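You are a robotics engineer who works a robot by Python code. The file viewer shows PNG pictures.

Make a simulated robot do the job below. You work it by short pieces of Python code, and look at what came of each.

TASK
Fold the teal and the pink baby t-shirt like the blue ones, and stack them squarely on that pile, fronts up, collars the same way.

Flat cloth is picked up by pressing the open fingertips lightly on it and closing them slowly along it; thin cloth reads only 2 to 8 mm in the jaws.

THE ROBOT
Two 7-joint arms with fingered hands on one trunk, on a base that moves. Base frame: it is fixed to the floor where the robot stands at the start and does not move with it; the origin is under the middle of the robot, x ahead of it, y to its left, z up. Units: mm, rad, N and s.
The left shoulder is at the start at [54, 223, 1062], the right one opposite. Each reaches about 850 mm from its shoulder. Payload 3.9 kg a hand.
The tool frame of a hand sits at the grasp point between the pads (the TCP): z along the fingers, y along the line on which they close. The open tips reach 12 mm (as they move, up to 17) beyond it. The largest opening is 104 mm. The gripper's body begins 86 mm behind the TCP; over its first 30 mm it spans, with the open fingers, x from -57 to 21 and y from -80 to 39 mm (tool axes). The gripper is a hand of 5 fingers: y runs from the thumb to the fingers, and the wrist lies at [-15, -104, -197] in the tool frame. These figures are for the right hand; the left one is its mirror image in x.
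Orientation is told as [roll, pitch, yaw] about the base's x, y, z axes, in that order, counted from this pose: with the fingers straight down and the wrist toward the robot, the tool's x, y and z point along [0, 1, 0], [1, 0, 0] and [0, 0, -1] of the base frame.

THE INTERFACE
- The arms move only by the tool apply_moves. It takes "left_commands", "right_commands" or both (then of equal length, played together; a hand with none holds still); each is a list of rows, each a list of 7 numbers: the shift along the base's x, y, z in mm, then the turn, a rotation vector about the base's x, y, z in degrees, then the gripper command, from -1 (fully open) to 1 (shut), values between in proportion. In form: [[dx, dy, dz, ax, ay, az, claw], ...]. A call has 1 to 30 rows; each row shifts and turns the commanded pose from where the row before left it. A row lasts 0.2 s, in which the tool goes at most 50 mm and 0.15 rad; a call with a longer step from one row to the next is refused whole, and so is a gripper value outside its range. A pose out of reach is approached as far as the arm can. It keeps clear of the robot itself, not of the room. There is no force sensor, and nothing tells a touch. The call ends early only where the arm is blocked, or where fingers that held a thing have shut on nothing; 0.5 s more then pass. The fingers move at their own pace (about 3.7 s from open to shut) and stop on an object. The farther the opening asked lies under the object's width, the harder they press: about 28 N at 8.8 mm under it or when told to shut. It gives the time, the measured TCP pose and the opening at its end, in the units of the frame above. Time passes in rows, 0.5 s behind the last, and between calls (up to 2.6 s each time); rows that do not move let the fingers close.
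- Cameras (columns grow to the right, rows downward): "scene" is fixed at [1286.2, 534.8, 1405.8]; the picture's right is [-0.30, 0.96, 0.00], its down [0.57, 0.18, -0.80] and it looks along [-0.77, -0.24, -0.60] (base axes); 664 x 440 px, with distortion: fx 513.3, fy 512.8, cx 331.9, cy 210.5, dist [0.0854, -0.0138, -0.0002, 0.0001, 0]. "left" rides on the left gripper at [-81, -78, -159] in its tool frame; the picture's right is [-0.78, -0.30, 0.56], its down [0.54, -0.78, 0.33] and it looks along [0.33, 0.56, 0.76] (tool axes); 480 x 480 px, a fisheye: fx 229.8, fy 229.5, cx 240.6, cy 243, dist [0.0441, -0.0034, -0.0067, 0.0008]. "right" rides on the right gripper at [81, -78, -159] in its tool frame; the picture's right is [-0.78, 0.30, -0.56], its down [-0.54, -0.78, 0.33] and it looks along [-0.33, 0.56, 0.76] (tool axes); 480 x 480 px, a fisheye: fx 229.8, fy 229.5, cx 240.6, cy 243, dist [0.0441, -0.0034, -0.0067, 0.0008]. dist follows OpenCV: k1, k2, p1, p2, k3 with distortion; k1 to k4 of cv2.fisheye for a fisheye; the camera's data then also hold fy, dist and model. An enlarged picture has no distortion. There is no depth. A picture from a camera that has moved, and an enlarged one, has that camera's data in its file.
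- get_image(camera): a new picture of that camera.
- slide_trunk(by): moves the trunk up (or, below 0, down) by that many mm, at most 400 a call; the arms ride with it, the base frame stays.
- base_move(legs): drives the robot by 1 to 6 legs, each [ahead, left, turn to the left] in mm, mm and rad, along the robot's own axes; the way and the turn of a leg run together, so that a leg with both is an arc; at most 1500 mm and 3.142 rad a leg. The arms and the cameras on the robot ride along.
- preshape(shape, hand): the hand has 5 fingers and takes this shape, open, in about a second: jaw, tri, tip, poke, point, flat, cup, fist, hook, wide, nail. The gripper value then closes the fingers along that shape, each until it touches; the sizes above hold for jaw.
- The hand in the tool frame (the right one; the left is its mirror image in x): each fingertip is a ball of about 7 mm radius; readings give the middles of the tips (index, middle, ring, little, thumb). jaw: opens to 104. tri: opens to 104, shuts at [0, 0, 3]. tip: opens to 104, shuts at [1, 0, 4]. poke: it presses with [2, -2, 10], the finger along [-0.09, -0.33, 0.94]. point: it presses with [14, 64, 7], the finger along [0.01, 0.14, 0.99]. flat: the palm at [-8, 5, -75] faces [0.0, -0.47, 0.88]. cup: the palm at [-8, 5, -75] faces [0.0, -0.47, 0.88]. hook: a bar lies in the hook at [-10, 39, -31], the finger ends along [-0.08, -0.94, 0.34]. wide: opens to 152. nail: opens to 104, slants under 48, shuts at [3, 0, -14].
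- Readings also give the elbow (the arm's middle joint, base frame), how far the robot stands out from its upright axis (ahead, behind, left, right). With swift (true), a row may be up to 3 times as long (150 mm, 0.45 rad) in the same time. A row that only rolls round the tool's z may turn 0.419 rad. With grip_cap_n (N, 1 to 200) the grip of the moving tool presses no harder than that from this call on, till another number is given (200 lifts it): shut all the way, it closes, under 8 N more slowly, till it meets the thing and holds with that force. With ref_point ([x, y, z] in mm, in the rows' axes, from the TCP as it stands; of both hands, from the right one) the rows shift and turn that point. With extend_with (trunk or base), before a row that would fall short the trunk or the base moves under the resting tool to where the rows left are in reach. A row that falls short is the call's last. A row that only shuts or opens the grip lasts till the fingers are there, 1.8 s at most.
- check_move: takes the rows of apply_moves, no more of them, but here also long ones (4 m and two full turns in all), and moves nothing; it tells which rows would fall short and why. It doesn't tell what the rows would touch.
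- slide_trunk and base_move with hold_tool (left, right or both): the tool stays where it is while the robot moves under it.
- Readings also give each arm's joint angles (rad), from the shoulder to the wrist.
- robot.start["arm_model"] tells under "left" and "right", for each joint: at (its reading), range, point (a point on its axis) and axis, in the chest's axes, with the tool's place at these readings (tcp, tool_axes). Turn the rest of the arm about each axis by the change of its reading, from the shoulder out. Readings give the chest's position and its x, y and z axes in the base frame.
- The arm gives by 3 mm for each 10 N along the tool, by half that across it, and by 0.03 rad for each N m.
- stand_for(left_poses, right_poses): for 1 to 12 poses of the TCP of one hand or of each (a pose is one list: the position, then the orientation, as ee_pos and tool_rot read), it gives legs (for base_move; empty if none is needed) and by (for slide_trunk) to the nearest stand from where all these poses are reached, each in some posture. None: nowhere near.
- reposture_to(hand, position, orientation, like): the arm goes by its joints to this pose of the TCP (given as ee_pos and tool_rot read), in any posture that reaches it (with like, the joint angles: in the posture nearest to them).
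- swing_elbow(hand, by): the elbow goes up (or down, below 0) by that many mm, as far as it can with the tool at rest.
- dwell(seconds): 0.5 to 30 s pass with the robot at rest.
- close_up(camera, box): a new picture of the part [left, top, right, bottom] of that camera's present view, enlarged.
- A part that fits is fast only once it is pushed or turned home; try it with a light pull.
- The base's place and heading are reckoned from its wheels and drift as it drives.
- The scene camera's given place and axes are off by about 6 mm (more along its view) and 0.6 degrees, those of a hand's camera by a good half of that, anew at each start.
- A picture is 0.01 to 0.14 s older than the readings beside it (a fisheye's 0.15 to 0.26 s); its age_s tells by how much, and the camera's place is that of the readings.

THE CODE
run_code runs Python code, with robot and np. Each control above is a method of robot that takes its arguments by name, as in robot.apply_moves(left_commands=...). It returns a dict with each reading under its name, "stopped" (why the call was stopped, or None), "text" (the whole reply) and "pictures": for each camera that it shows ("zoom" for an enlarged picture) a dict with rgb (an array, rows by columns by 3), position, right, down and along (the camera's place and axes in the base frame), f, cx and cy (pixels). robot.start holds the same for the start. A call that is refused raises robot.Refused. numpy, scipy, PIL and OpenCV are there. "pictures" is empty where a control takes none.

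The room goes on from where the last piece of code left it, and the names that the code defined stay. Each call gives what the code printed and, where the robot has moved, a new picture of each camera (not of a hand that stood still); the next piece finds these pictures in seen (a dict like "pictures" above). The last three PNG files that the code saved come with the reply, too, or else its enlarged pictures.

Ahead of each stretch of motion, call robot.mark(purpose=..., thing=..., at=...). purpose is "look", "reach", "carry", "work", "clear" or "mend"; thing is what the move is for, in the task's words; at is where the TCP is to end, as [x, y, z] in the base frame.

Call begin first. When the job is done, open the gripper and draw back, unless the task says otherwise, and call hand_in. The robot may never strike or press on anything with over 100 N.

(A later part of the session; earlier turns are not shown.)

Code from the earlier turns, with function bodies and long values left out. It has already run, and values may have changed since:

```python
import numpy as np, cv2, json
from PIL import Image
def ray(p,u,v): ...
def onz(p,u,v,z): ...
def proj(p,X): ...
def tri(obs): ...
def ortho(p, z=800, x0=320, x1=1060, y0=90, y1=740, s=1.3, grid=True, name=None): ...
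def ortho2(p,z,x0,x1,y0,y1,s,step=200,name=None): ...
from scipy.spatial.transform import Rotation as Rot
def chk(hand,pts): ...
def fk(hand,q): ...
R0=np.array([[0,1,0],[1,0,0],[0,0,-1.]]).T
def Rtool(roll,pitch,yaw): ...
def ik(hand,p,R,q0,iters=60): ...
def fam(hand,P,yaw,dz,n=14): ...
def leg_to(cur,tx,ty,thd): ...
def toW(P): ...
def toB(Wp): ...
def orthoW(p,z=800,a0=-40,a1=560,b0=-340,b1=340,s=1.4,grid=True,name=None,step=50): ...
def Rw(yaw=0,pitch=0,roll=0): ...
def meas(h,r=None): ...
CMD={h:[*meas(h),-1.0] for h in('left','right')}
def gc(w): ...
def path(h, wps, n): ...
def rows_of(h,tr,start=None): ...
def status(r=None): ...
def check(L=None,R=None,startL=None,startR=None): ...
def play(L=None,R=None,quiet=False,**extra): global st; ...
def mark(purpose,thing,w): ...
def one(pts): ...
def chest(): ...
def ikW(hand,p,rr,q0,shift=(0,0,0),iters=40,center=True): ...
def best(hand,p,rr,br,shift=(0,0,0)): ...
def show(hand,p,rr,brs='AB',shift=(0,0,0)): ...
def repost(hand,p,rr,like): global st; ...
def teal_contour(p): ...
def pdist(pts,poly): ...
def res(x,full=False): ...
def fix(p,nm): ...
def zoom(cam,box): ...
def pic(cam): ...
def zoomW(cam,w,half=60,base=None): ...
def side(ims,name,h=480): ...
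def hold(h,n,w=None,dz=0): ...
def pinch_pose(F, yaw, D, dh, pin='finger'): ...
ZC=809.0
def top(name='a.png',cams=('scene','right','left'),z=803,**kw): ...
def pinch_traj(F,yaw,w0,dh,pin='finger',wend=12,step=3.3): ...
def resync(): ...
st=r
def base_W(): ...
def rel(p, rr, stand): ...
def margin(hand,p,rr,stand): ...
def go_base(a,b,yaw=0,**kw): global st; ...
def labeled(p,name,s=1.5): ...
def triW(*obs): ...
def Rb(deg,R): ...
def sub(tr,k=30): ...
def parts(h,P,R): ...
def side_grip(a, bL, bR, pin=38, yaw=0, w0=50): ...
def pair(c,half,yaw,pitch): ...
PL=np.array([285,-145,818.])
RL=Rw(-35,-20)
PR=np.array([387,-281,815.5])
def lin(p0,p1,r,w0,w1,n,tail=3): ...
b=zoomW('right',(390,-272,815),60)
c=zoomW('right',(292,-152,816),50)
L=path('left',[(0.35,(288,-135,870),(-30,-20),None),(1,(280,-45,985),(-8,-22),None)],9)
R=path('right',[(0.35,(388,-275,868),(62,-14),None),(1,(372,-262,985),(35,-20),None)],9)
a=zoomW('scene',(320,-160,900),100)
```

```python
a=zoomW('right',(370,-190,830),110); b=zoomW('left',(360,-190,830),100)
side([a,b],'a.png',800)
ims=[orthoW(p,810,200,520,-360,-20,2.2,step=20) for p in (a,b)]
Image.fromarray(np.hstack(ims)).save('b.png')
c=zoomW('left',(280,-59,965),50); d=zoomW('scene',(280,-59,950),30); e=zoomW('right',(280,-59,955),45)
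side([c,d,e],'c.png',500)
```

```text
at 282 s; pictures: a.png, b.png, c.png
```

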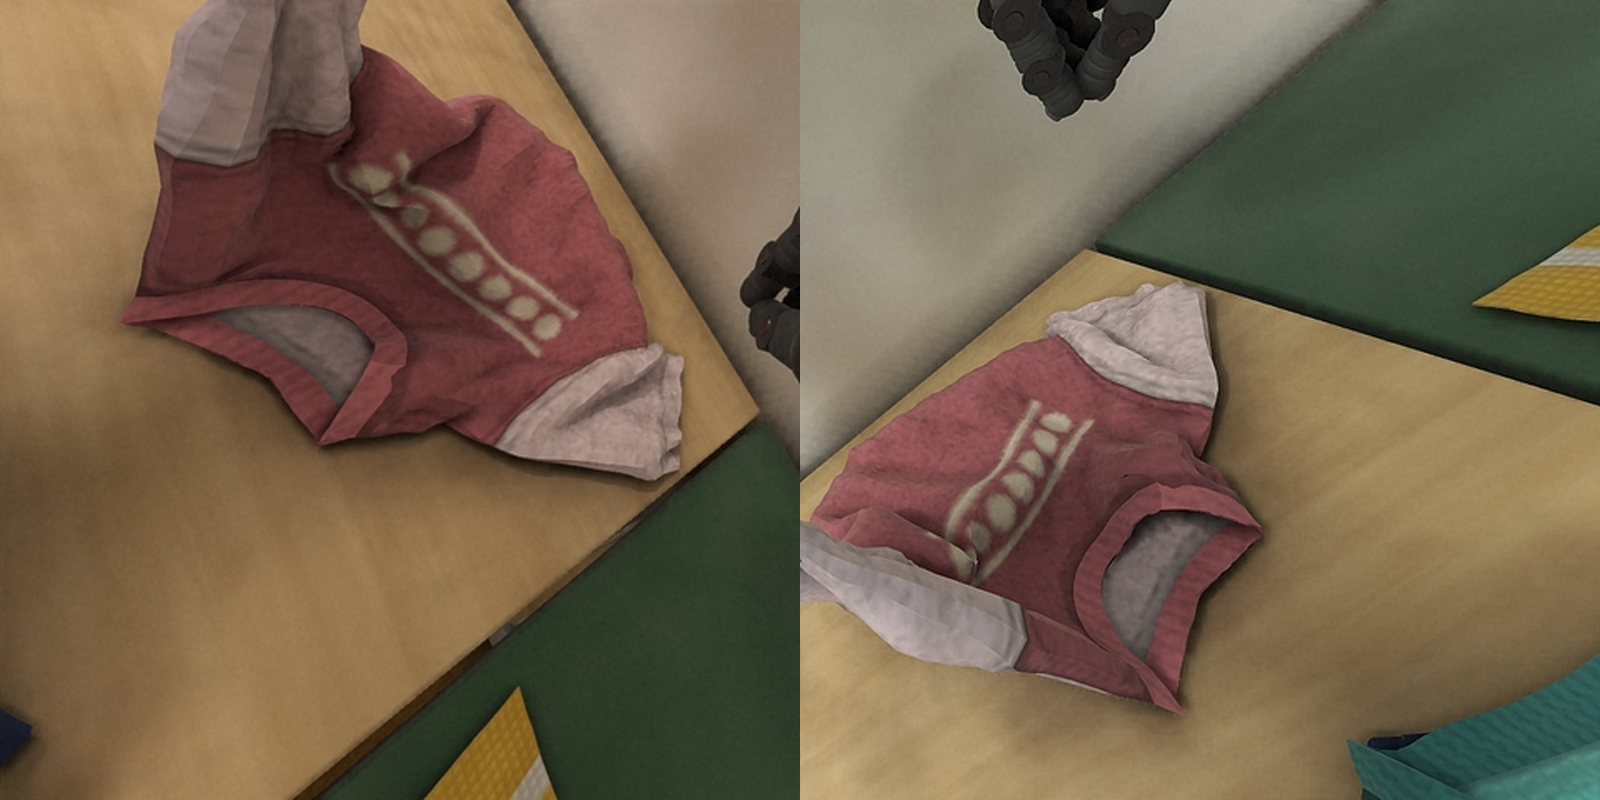

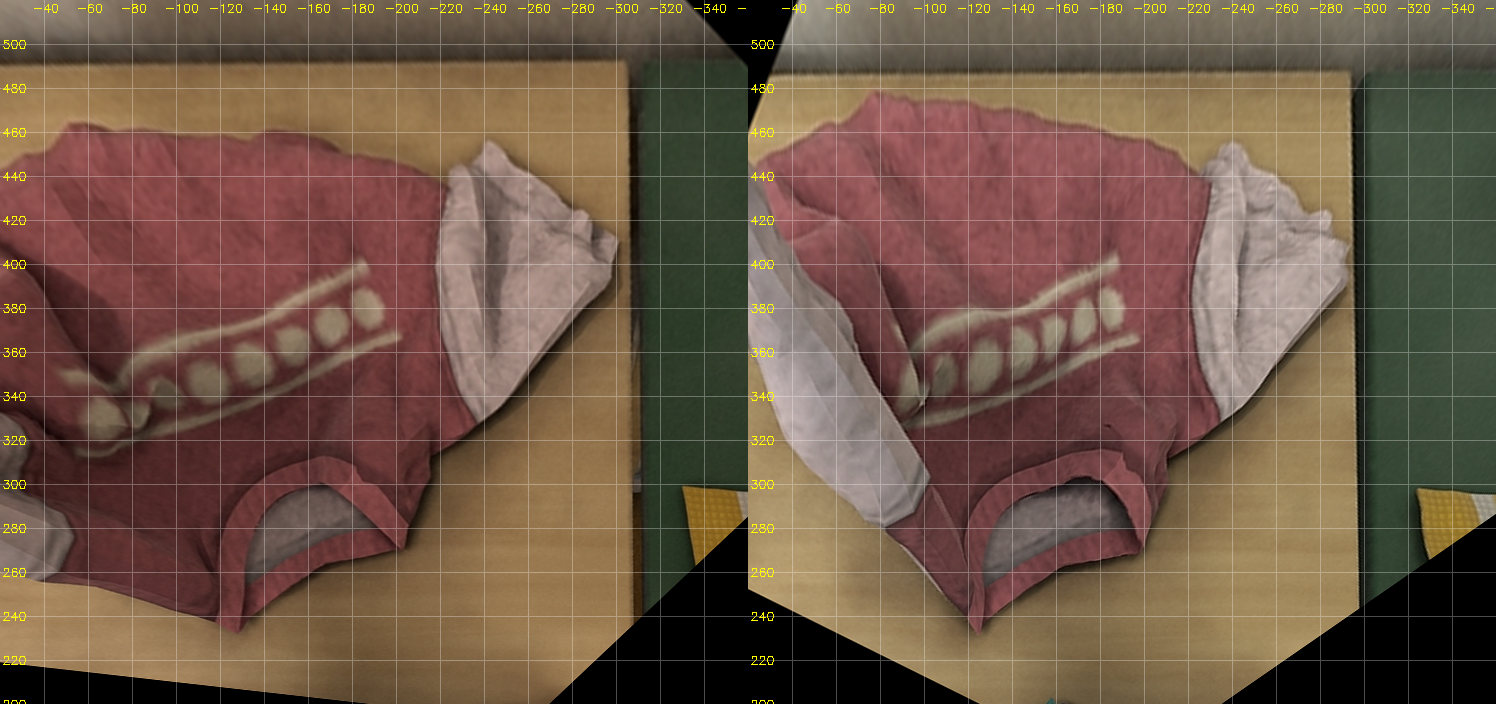

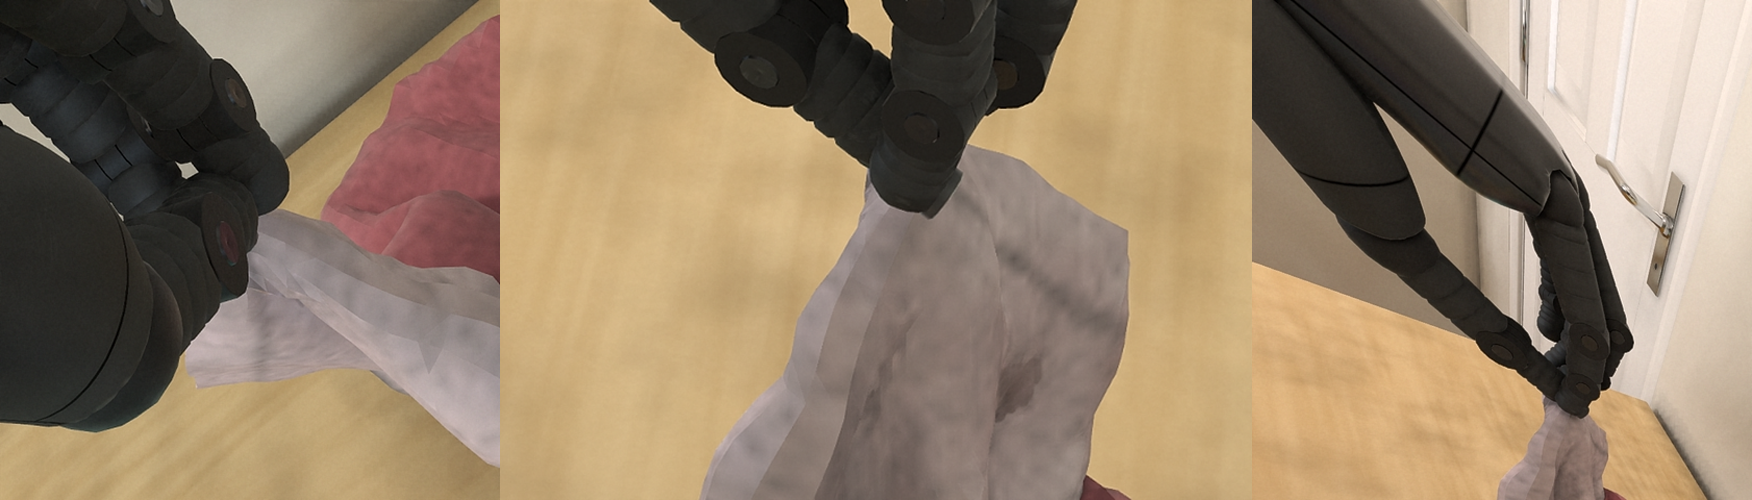

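```python
pr=zoomW('right',(350,-235,815),50); pl=zoomW('left',(350,-235,815),40); ps=zoomW('scene',(380,-215,815),45)
side([pr,pl],'a.png',800); side([ps],'b.png',600)
print(pr['rgb'].shape,pl['rgb'].shape)
print([ (j['range']) for j in robot.start['arm_model']['right']['joints']] if 'joints' in robot.start['arm_model']['right'] else robot.start['arm_model']['right'])
```

```text
(480, 480, 3) (480, 480, 3)
{'at': [2.25217, 0.24784, -1.43431, 1.80519, -1.65597, 1.70065, -1.59558], 'range': [[-1.15192, 2.96706], [-0.40143, 2.56563], [-2.56563, 2.56563], [0.03491, 2.51327], [-2.86234, 2.86234], [-2.00713, 2.00713], [-3.00197, 3.00197]], 'point': [[39.1, -155.6, 0.2], [39.1, -225.1, 0.1], [113.1, -249.3, 60.1], [287.7, -286.6, 205.4], [295.5, -191.1, 229.3], [280.1, 12.7, 252.3], [319.5, 12.8, 213.9]], 'axis': [[0.0003, -1.0, -0.002], [0.6305, 0.0017, -0.7762], [0.7525, -0.2462, 0.6108], [-0.6505, -0.1336, 0.7476], [-0.0751, 0.9909, 0.1118], [-0.6976, 0.0279, -0.7159], [0.7162, 0.0023, -0.6978]], 'slides': [False, False, False, False, False, False, False], 'tcp': [413.3, 28.3, 73.3], 'tool_axes': [[0.0005, 1.0, 0.0038], [0.9884, -0.0011, 0.152], [0.152, 0.0037, -0.9884]]}
at 282 s; pictures: a.png, b.png
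```

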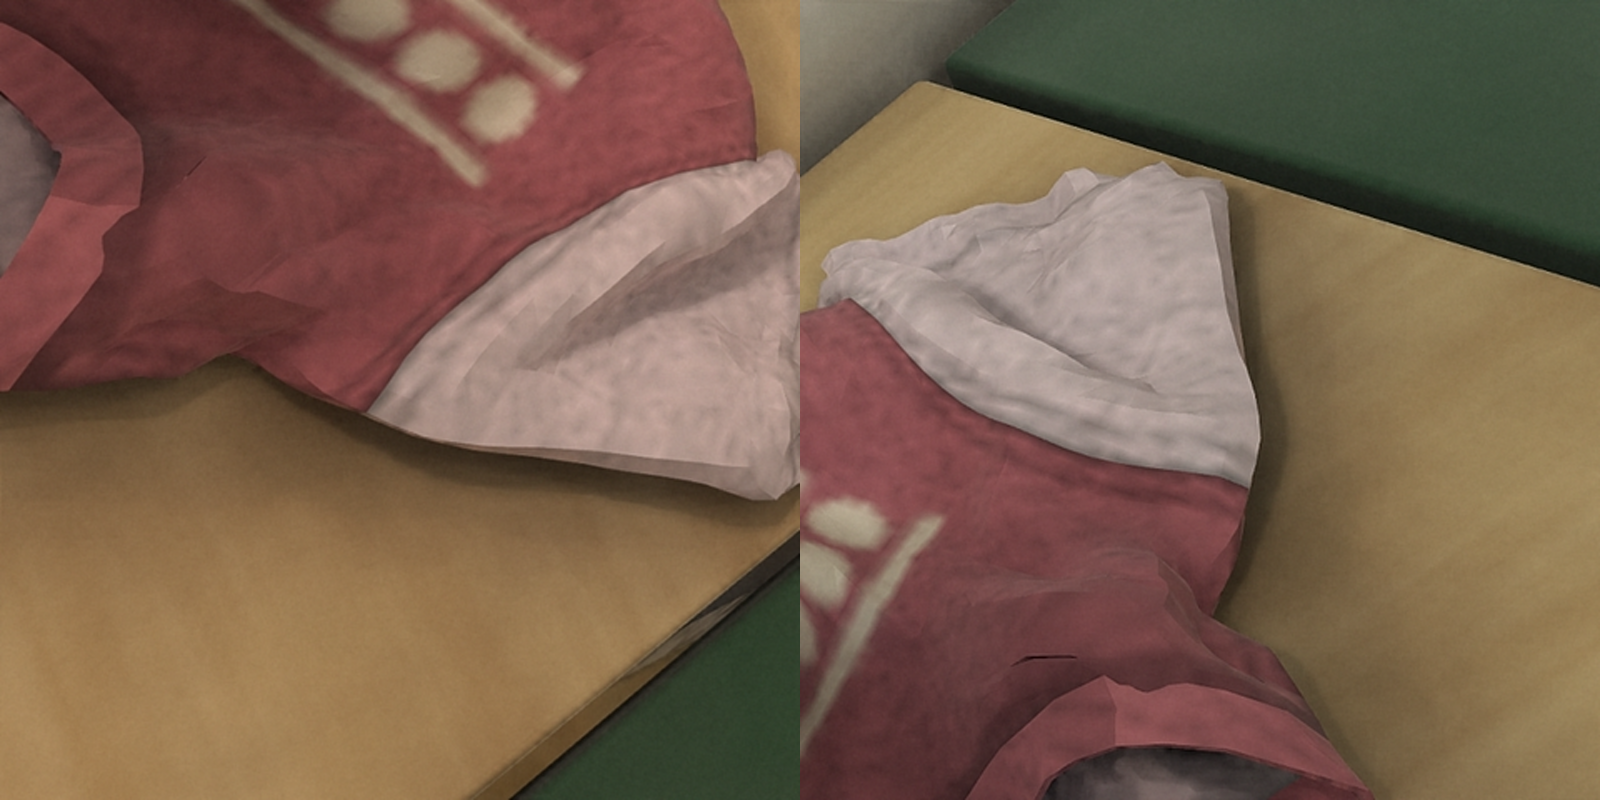

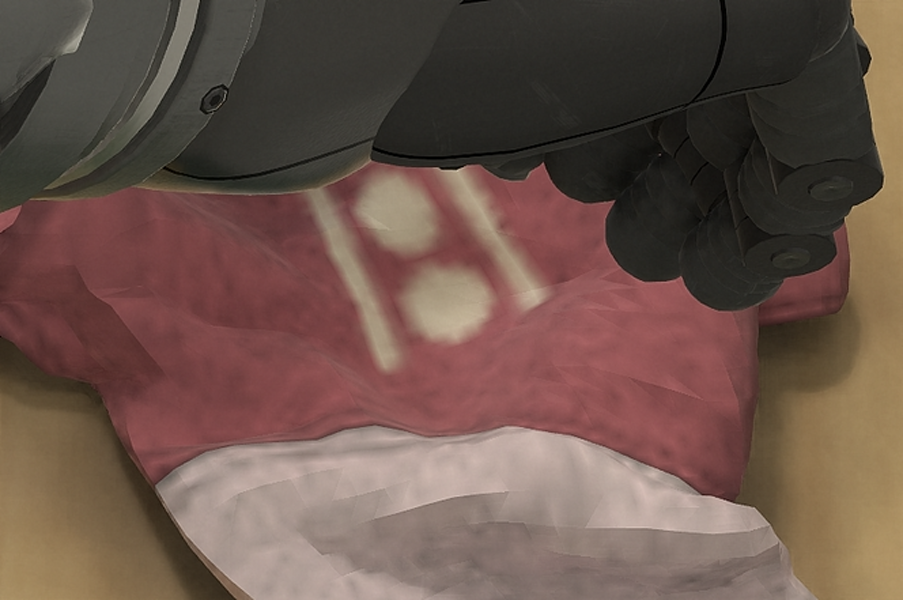

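```python
k=0.6
for n,(u1,v1),(u2,v2) in [('seam',(369,412),(448,488)),('tip',(775,498),(425,182)),('kink',(232,353),(413,617)),('print',(484,182),(140,518)),('armpit',(756,158),(50,298))]:
    print(n,triW((pr,u1*k,v1*k),(pl,u2*k,v2*k)))
print(R0)
def Rzy(z,y):
    z=np.array(z,float);z/=np.linalg.norm(z); y=np.array(y,float); y-=z*(y@z); y/=np.linalg.norm(y); x=np.cross(y,z)
    return Rot.from_matrix(np.c_[x,y,z]@np.array(R0).T)
qR=st['right_joint angles']
for hdg in (90,110,125):
  for tilt in (20,45,65):
    y=[np.cos(np.radians(hdg)),np.sin(np.radians(hdg)),0]; f=[np.sin(np.radians(hdg)),-np.cos(np.radians(hdg)),0]
    z=np.array(f)*np.sin(np.radians(tilt))+np.array([0,0,-1])*np.cos(np.radians(tilt))
    o=[]
    for P in ((360,-180,1200),(340,-60,1100),(260,80,950),(170,200,840)):
        q,ok,m,e=ikW('right',P,Rzy(z,y),qR); o.append((ok,round(m,2),e.round().tolist()))
    print(hdg,tilt,o)
s=pic('scene'); print('switch', [np.round(toW(x)) for x in [np.array(s['position'])]])
```

```text
seam (array([ 330.4, -236.9,  805.3]), [0.4, 0.4])
tip (array([ 399.1, -298.7,  801.3]), [0.0, 0.0])
kink (array([ 315.3, -213.6,  801.3]), [0.6, 0.6])
print (array([ 373. , -200.4,  800.4]), [0.3, 0.3])
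armpit (array([ 427.3, -226.8,  819.1]), [0.8, 0.8])
[[ 0.  1.  0.]
 [ 1.  0.  0.]
 [ 0.  0. -1.]]
90 20 [(True, 0.78, [94.0, -474.0, 1288.0]), (True, 0.9, [126.0, -416.0, 1237.0]), (True, 0.58, [127.0, -317.0, 1139.0]), (True, 0.23, [65.0, -202.0, 1057.0])]
90 45 [(True, 0.66, [61.0, -512.0, 1244.0]), (True, 0.62, [104.0, -442.0, 1194.0]), (True, 0.6, [90.0, -324.0, 1076.0]), (True, 0.24, [7.0, -205.0, 1006.0])]
90 65 [(True, 0.46, [34.0, -529.0, 1203.0]), (True, 0.48, [78.0, -447.0, 1135.0]), (True, 0.59, [36.0, -322.0, 1019.0]), (True, 0.22, [-44.0, -202.0, 978.0])]
110 20 [(True, 0.6, [107.0, -454.0, 1291.0]), (True, 0.85, [132.0, -403.0, 1235.0]), (True, 0.58, [130.0, -317.0, 1145.0]), (True, 0.24, [79.0, -207.0, 1071.0])]
110 45 [(True, 0.85, [65.0, -505.0, 1229.0]), (True, 0.76, [96.0, -453.0, 1187.0]), (True, 0.7, [94.0, -354.0, 1091.0]), (True, 0.34, [33.0, -240.0, 1017.0])]
110 65 [(True, 0.66, [28.0, -527.0, 1181.0]), (True, 0.6, [65.0, -478.0, 1156.0]), (True, 0.74, [47.0, -367.0, 1041.0]), (True, 0.37, [-21.0, -250.0, 980.0])]
125 20 [(True, 0.44, [120.0, -430.0, 1301.0]), (True, 0.69, [140.0, -382.0, 1239.0]), (True, 0.54, [133.0, -303.0, 1150.0]), (True, 0.21, [85.0, -197.0, 1083.0])]
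125 45 [(True, 0.73, [80.0, -488.0, 1227.0]), (True, 0.92, [100.0, -441.0, 1178.0]), (True, 0.71, [100.0, -360.0, 1103.0]), (True, 0.38, [53.0, -251.0, 1033.0])]
125 65 [(True, 0.87, [47.0, -497.0, 1154.0]), (True, 0.78, [60.0, -461.0, 1122.0]), (True, 0.81, [84.0, -388.0, 1094.0]), (True, 0.44, [20.0, -272.0, 1004.0])]
switch [array([ 310., -595., 1405.])]
at 282 s; pictures: none, as the robot has not moved
```

```python
F=np.array([358,-212,ZC-1.8]); yw=45
P0,Rr=pinch_pose(F,yw,44+14,0)
mark('mend','pink baby t-shirt',P0)
CMD['right'][2]=gc(0)
R=path('right',[(0.6,P0+[0,0,40],Rr,44),(1,P0,Rr,44)],10)+pinch_traj(F,yw,44,0)
n=len(R)
L=path('left',[(0.3,(283,5,862),(-15,-20),None),(0.4,(283,12,856),(-15,-20),None),(0.55,(280,18,858),(-15,-20),30),(1,(170,200,960),(-25,-25),40)],n)
print(n)
if check(L,R): play(L,R,grip_cap_n=17)
a=zoomW('right',P0,60); b=zoomW('left',(340,-140,810),90); c=zoomW('scene',(350,-130,830),100)
side([a,b],'a.png',700); side([c],'b.png',600)
```

```text
22
['every row is in reach']
["left joints allow a turn about the tool's z of: [0.349, -2.094]", "right joints allow a turn about the tool's z of: [2.793, -1.047]"]
left W [170.2 200.9 960.1] ypr [-25.  -24.9  -0.1] err [0.2 0.9 0.1] w 37.6 elb [-184.  489. 1204.] q [-0.34  1.39 -0.32  2.33 -0.11 -0.4   1.25]
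right W [ 349.7 -217.   813.1] ypr [45.1 -1.2 -0.1] err [-1.2  2.2  2.2] w 8.2 elb [  22. -446. 1066.] q [ 0.71  0.6  -0.97  1.3   1.12 -0.78 -0.34]
t 287.9 stopped None
at 288 s; pictures: scene, right, left, a.png, b.png
```

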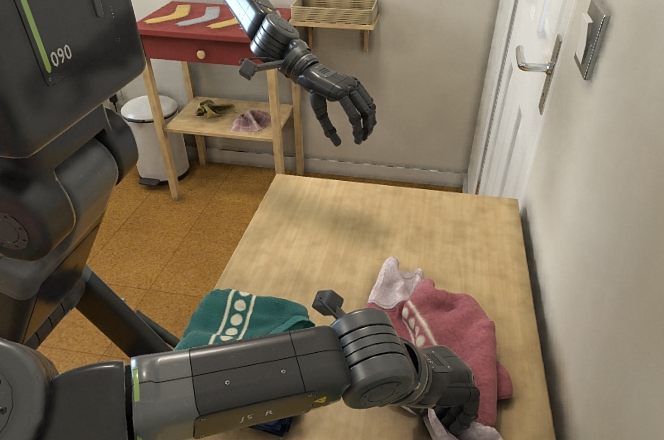

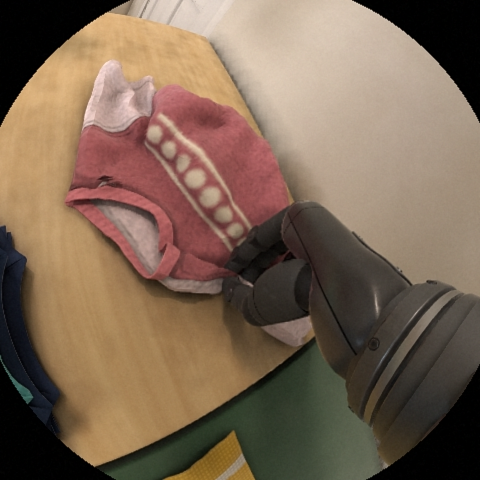

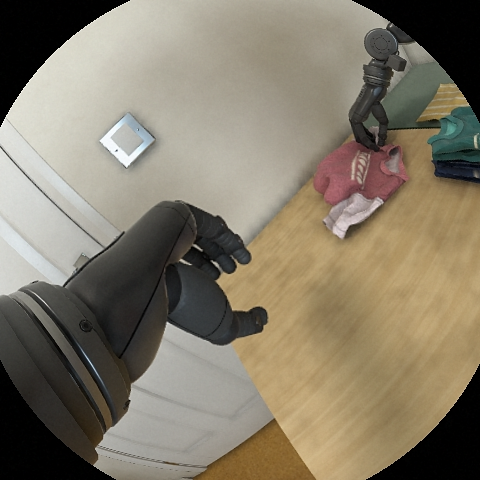

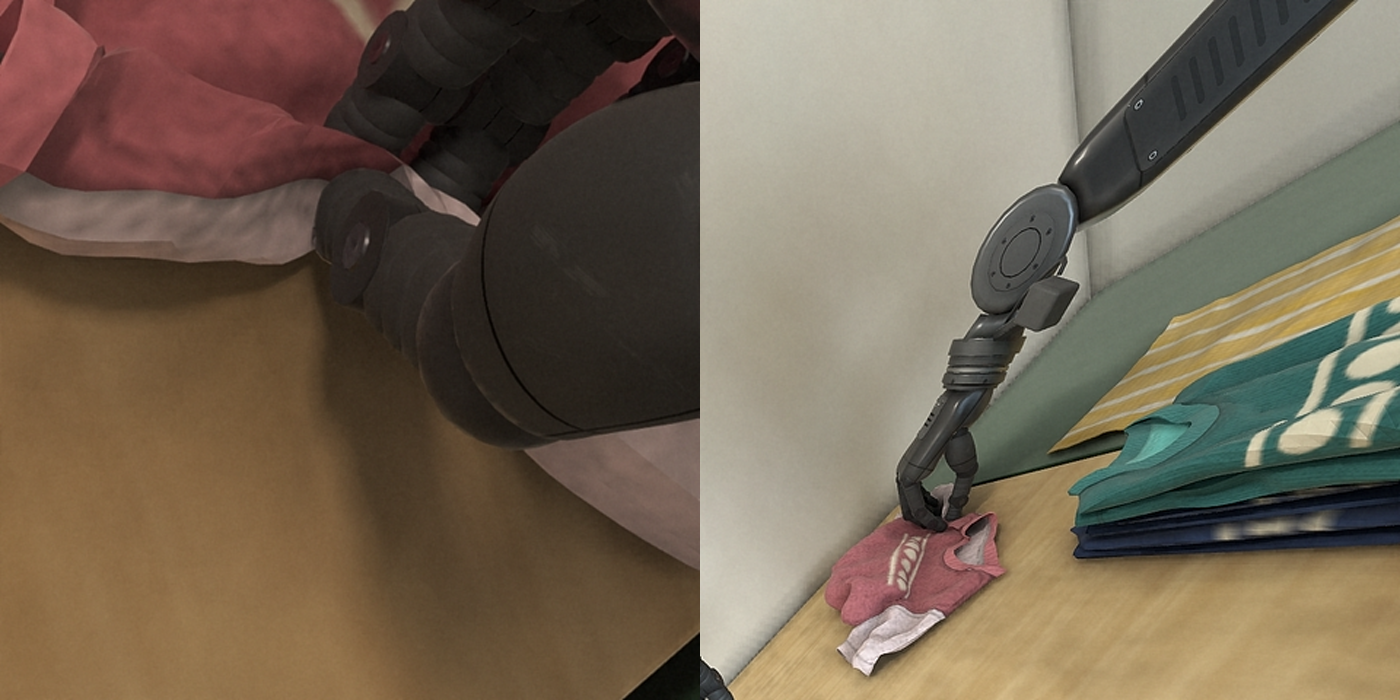

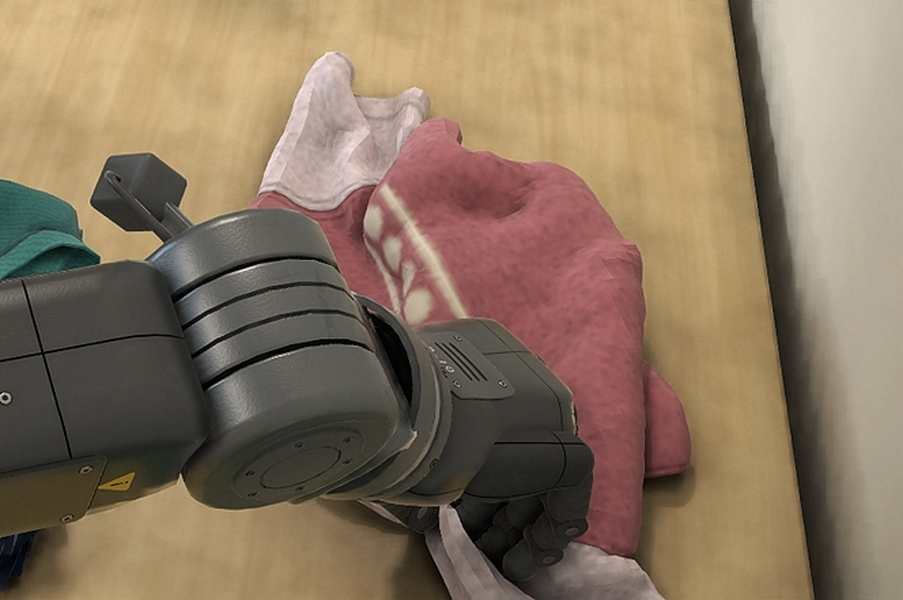

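```python
def RH(hdg,tilt):
    y=[np.cos(np.radians(hdg)),np.sin(np.radians(hdg)),0]; f=[np.sin(np.radians(hdg)),-np.cos(np.radians(hdg)),0]
    z=np.array(f)*np.sin(np.radians(tilt))+np.array([0,0,-1])*np.cos(np.radians(tilt))
    return Rzy(z,y)
mark('carry','pink baby t-shirt',(345,-165,1225))
R=path('right',[(0.3,(350,-205,930),RH(60,8),None),(0.65,(348,-180,1080),RH(88,24),None),(1,(345,-165,1225),RH(110,38),None)],17)
if check(None,R): play(None,R)
b=zoomW('left',(340,-160,1020),110); c=pic('scene')
side([b,c],'a.png',700)
```

```text
['every row is in reach']
["right joints allow a turn about the tool's z of: [2.618, -2.269]"]
left W [170.3 200.5 959.7] ypr [-25.  -24.9  -0.2] err [ 0.3  0.5 -0.3] w 37.6 elb [-184.  489. 1204.] q [-0.34  1.39 -0.31  2.33 -0.11 -0.4   1.25]
right W [ 344.8 -164.3 1224.7] ypr [ 1.102e+02 -1.000e-01 -3.800e+01] err [-0.2  0.7 -0.3] w 3.4 elb [  91. -467. 1217.] q [ 1.32  0.67 -0.78  1.61  1.7  -1.36 -1.27]
t 293.0 stopped None
at 294 s; pictures: scene, right, a.png
```

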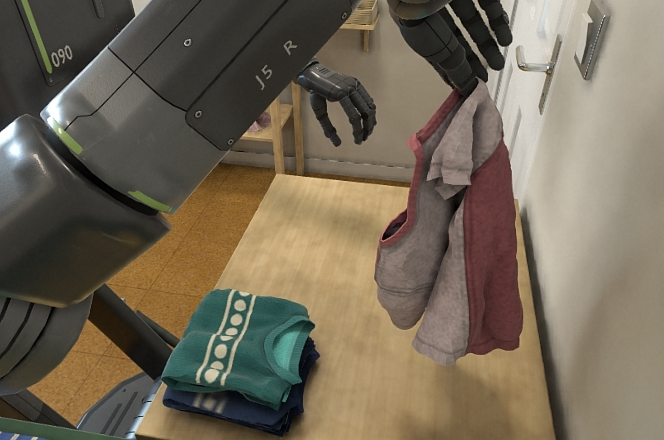

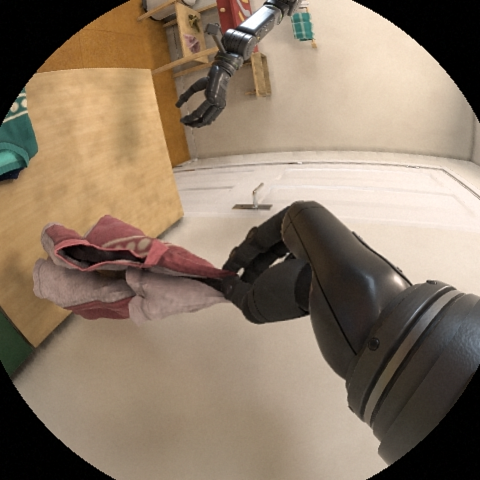

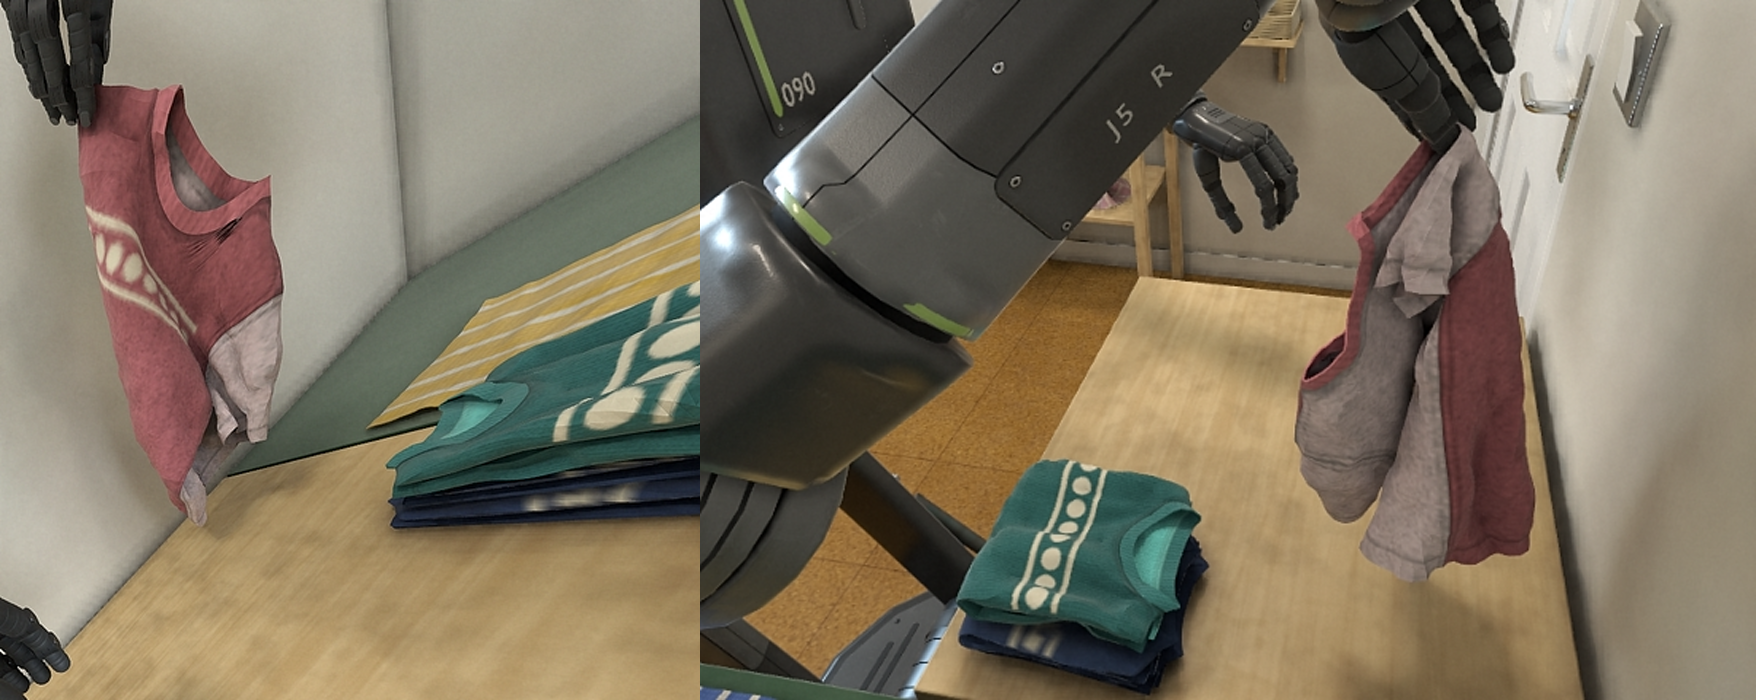

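```python
mark('carry','pink baby t-shirt',(195,235,842))
R=path('right',[(0.12,(350,-135,1175),RH(112,38),None),(0.55,(280,50,990),RH(113,36),None),(0.88,(212,198,862),RH(110,28),None),(1,(195,238,842),RH(106,22),None)],19)
L=path('left',[(0.6,(110,390,950),(-45,-20),42),(1,(110,390,950),(-45,-20),42)],19)
if check(L,R): play(L,R)
b=zoomW('left',(280,50,810),130); c=zoomW('scene',(280,50,810),120); d=zoomW('right',(280,100,810),150)
side([b,d],'a.png',700); side([c],'b.png',700)
```

```text
['every row is in reach']
["left joints allow a turn about the tool's z of: [2.443, -3.316]", "right joints allow a turn about the tool's z of: [0.524, -0.175]"]
left W [109.9 391.3 949.7] ypr [-45.2 -20.3  -0.1] err [-0.1  1.3 -0.3] w 39.5 elb [-287.  435. 1116.] q [-0.69  0.92  0.67  1.78  1.99 -1.09 -1.25]
right W [193.1 238.4 842.2] ypr [105.9   0.3 -21.8] err [-1.9  0.4  0.2] w 2.9 elb [  70. -164. 1081.] q [ 0.9  -0.28 -1.48  1.    0.97 -0.72 -0.72]
t 301.1 stopped None
at 301 s; pictures: scene, right, left, a.png, b.png
```

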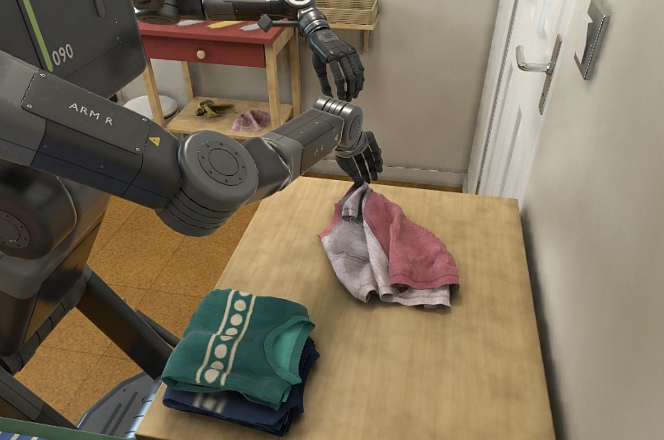

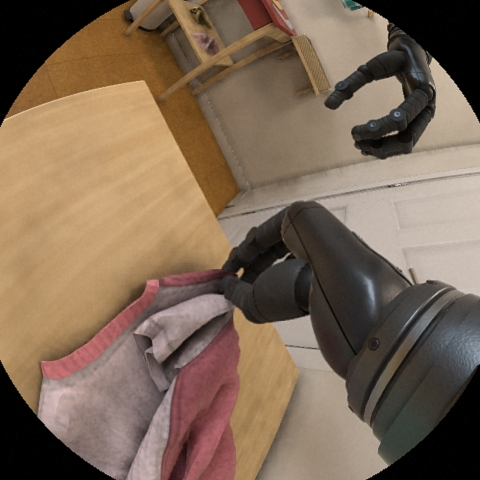

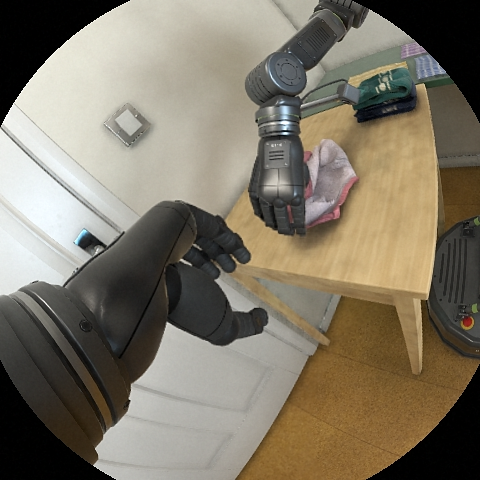

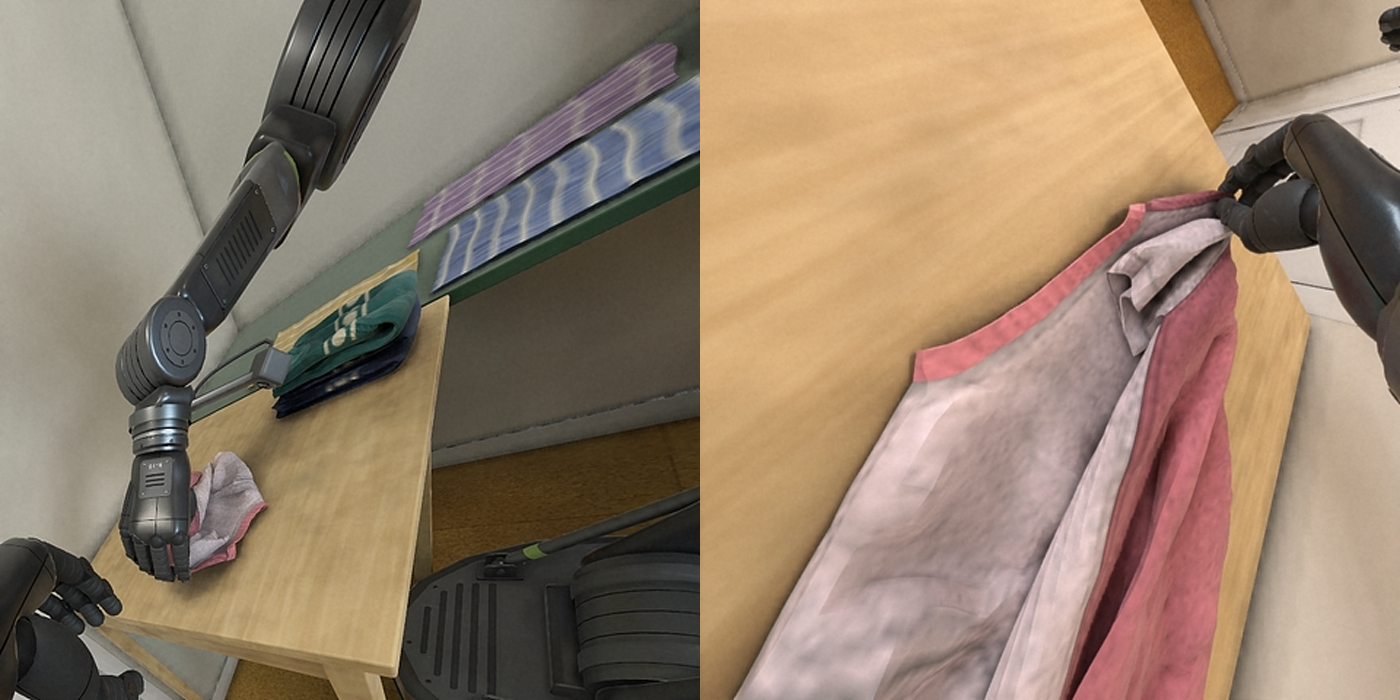

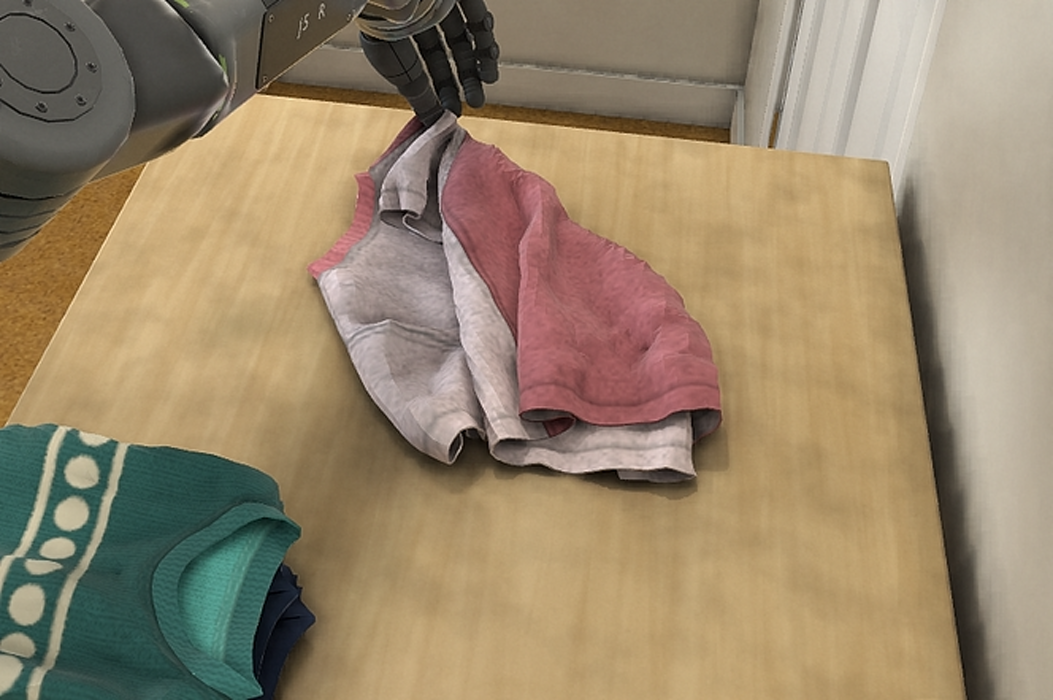

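```python
ims=[orthoW(p,806,100,440,-100,290,1.8,step=20) for p in (c,pic('right'),b)]
Image.fromarray(np.hstack(ims)).save('a.png')
```

```text
at 301 s; pictures: none, as the robot has not moved
```

View a.png

```text
The path a.png is not an absolute path, it should start with `/`. Maybe you meant /a.png?
```

```python
ims=[orthoW(p,806,100,440,-100,290,1.6,step=20) for p in (c,pic('right'),b)]
Image.fromarray(np.hstack(ims)).save('t.png'); print('ok')
```

```text
ok
at 301 s; pictures: t.png
```

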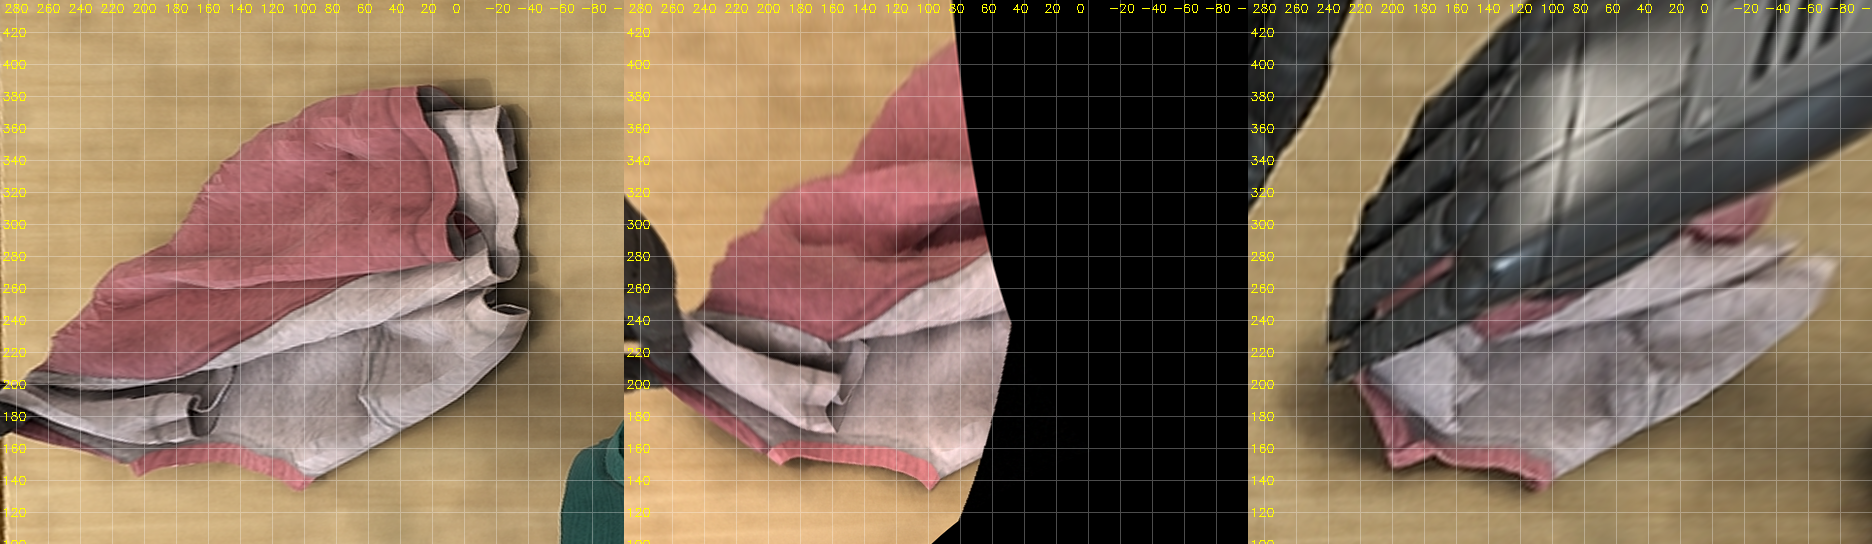

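```python
mark('reach','pink baby t-shirt',(183,48,865))
R=path('right',[(0.12,(189,244,827),RH(104,15),None),(0.28,(188,246,828),RH(104,15),28),(0.5,(188,232,895),RH(95,8),36),(1,(180,45,866),(34,-3),44)],16)
L=path('left',[(0.45,(112,385,948),None,None),(1,(150,232,872),(-42,-5),40)],16)
if check(L,R): play(L,R)
b=zoomW('left',(180,200,815),70); c=zoomW('scene',(230,120,810),70); d=zoomW('right',(190,130,810),130)
side([b,d],'a.png',700); side([c],'b.png',700)
ims=[orthoW(p,806,110,290,-20,290,2,step=20) for p in (c,pic('right'),pic('left'))]
Image.fromarray(np.hstack(ims)).save('t.png')
```

```text
['every row is in reach']
Traceback (most recent call last):
  File "code105", line 4, in <module>
    if check(L,R): play(L,R)
                   ~~~~^^^^^
  File "code11", line 46, in play
    if not extra.get('swift'): assert np.linalg.norm(a[:,:3],axis=1).max()<=50 and np.linalg.norm(a[:,3:6],axis=1).max()<=8.59,(h,np.linalg.norm(a[:,:3],axis=1).max(),np.linalg.norm(a[:,3:6],axis=1).max())
                                      ^^^^^^^^^^^^^^^^^^^^^^^^^^^^^^^^^^^^^^^^^^^^^^^^^^^^^^^^^^^^^^^^^^^^^^^^^^^^^^^^^^^^^^^^
AssertionError: ('right', np.float64(33.61915660480167), np.float64(9.552917921126367))
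at 301 s; pictures: scene
```

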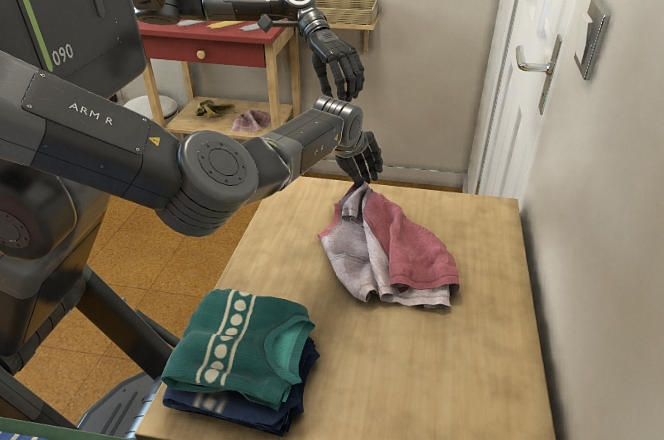

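```python
R=path('right',[(0.12,(189,244,827),RH(104,15),None),(0.28,(188,246,828),RH(104,15),28),(0.5,(188,232,895),RH(92,8),36),(1,(180,45,866),(34,-3),44)],18)
L=path('left',[(0.45,(112,385,948),None,None),(1,(150,232,872),(-42,-5),40)],18)
if check(L,R): play(L,R)
b=zoomW('left',(180,200,815),70); c=zoomW('scene',(230,120,810),70); d=zoomW('right',(190,130,810),130)
side([b,d],'a.png',700); side([c],'b.png',700)
ims=[orthoW(p,806,110,290,-20,290,2,step=20) for p in (c,pic('right'),pic('left'))]
Image.fromarray(np.hstack(ims)).save('t.png')
```

```text
['every row is in reach']
["left joints allow a turn about the tool's z of: [3.316, -2.443]", "right joints allow a turn about the tool's z of: [1.222, -3.316]"]
left W [149.7 232.6 871.8] ypr [-42.1  -5.3  -0.1] err [-0.3  0.6 -0.2] w 38.6 elb [-204.  449. 1103.] q [-0.25  1.04 -0.16  2.06  1.16 -0.76 -0.37]
right W [179.1  46.2 865.7] ypr [34.  -2.9  0.1] err [-0.9  1.2 -0.3] w 42.6 elb [  73. -335. 1060.] q [ 0.86  0.24 -1.52  1.82  0.27 -1.22  1.06]
t 306.9 stopped None
at 307 s; pictures: scene, right, left, a.png, b.png, t.png
```

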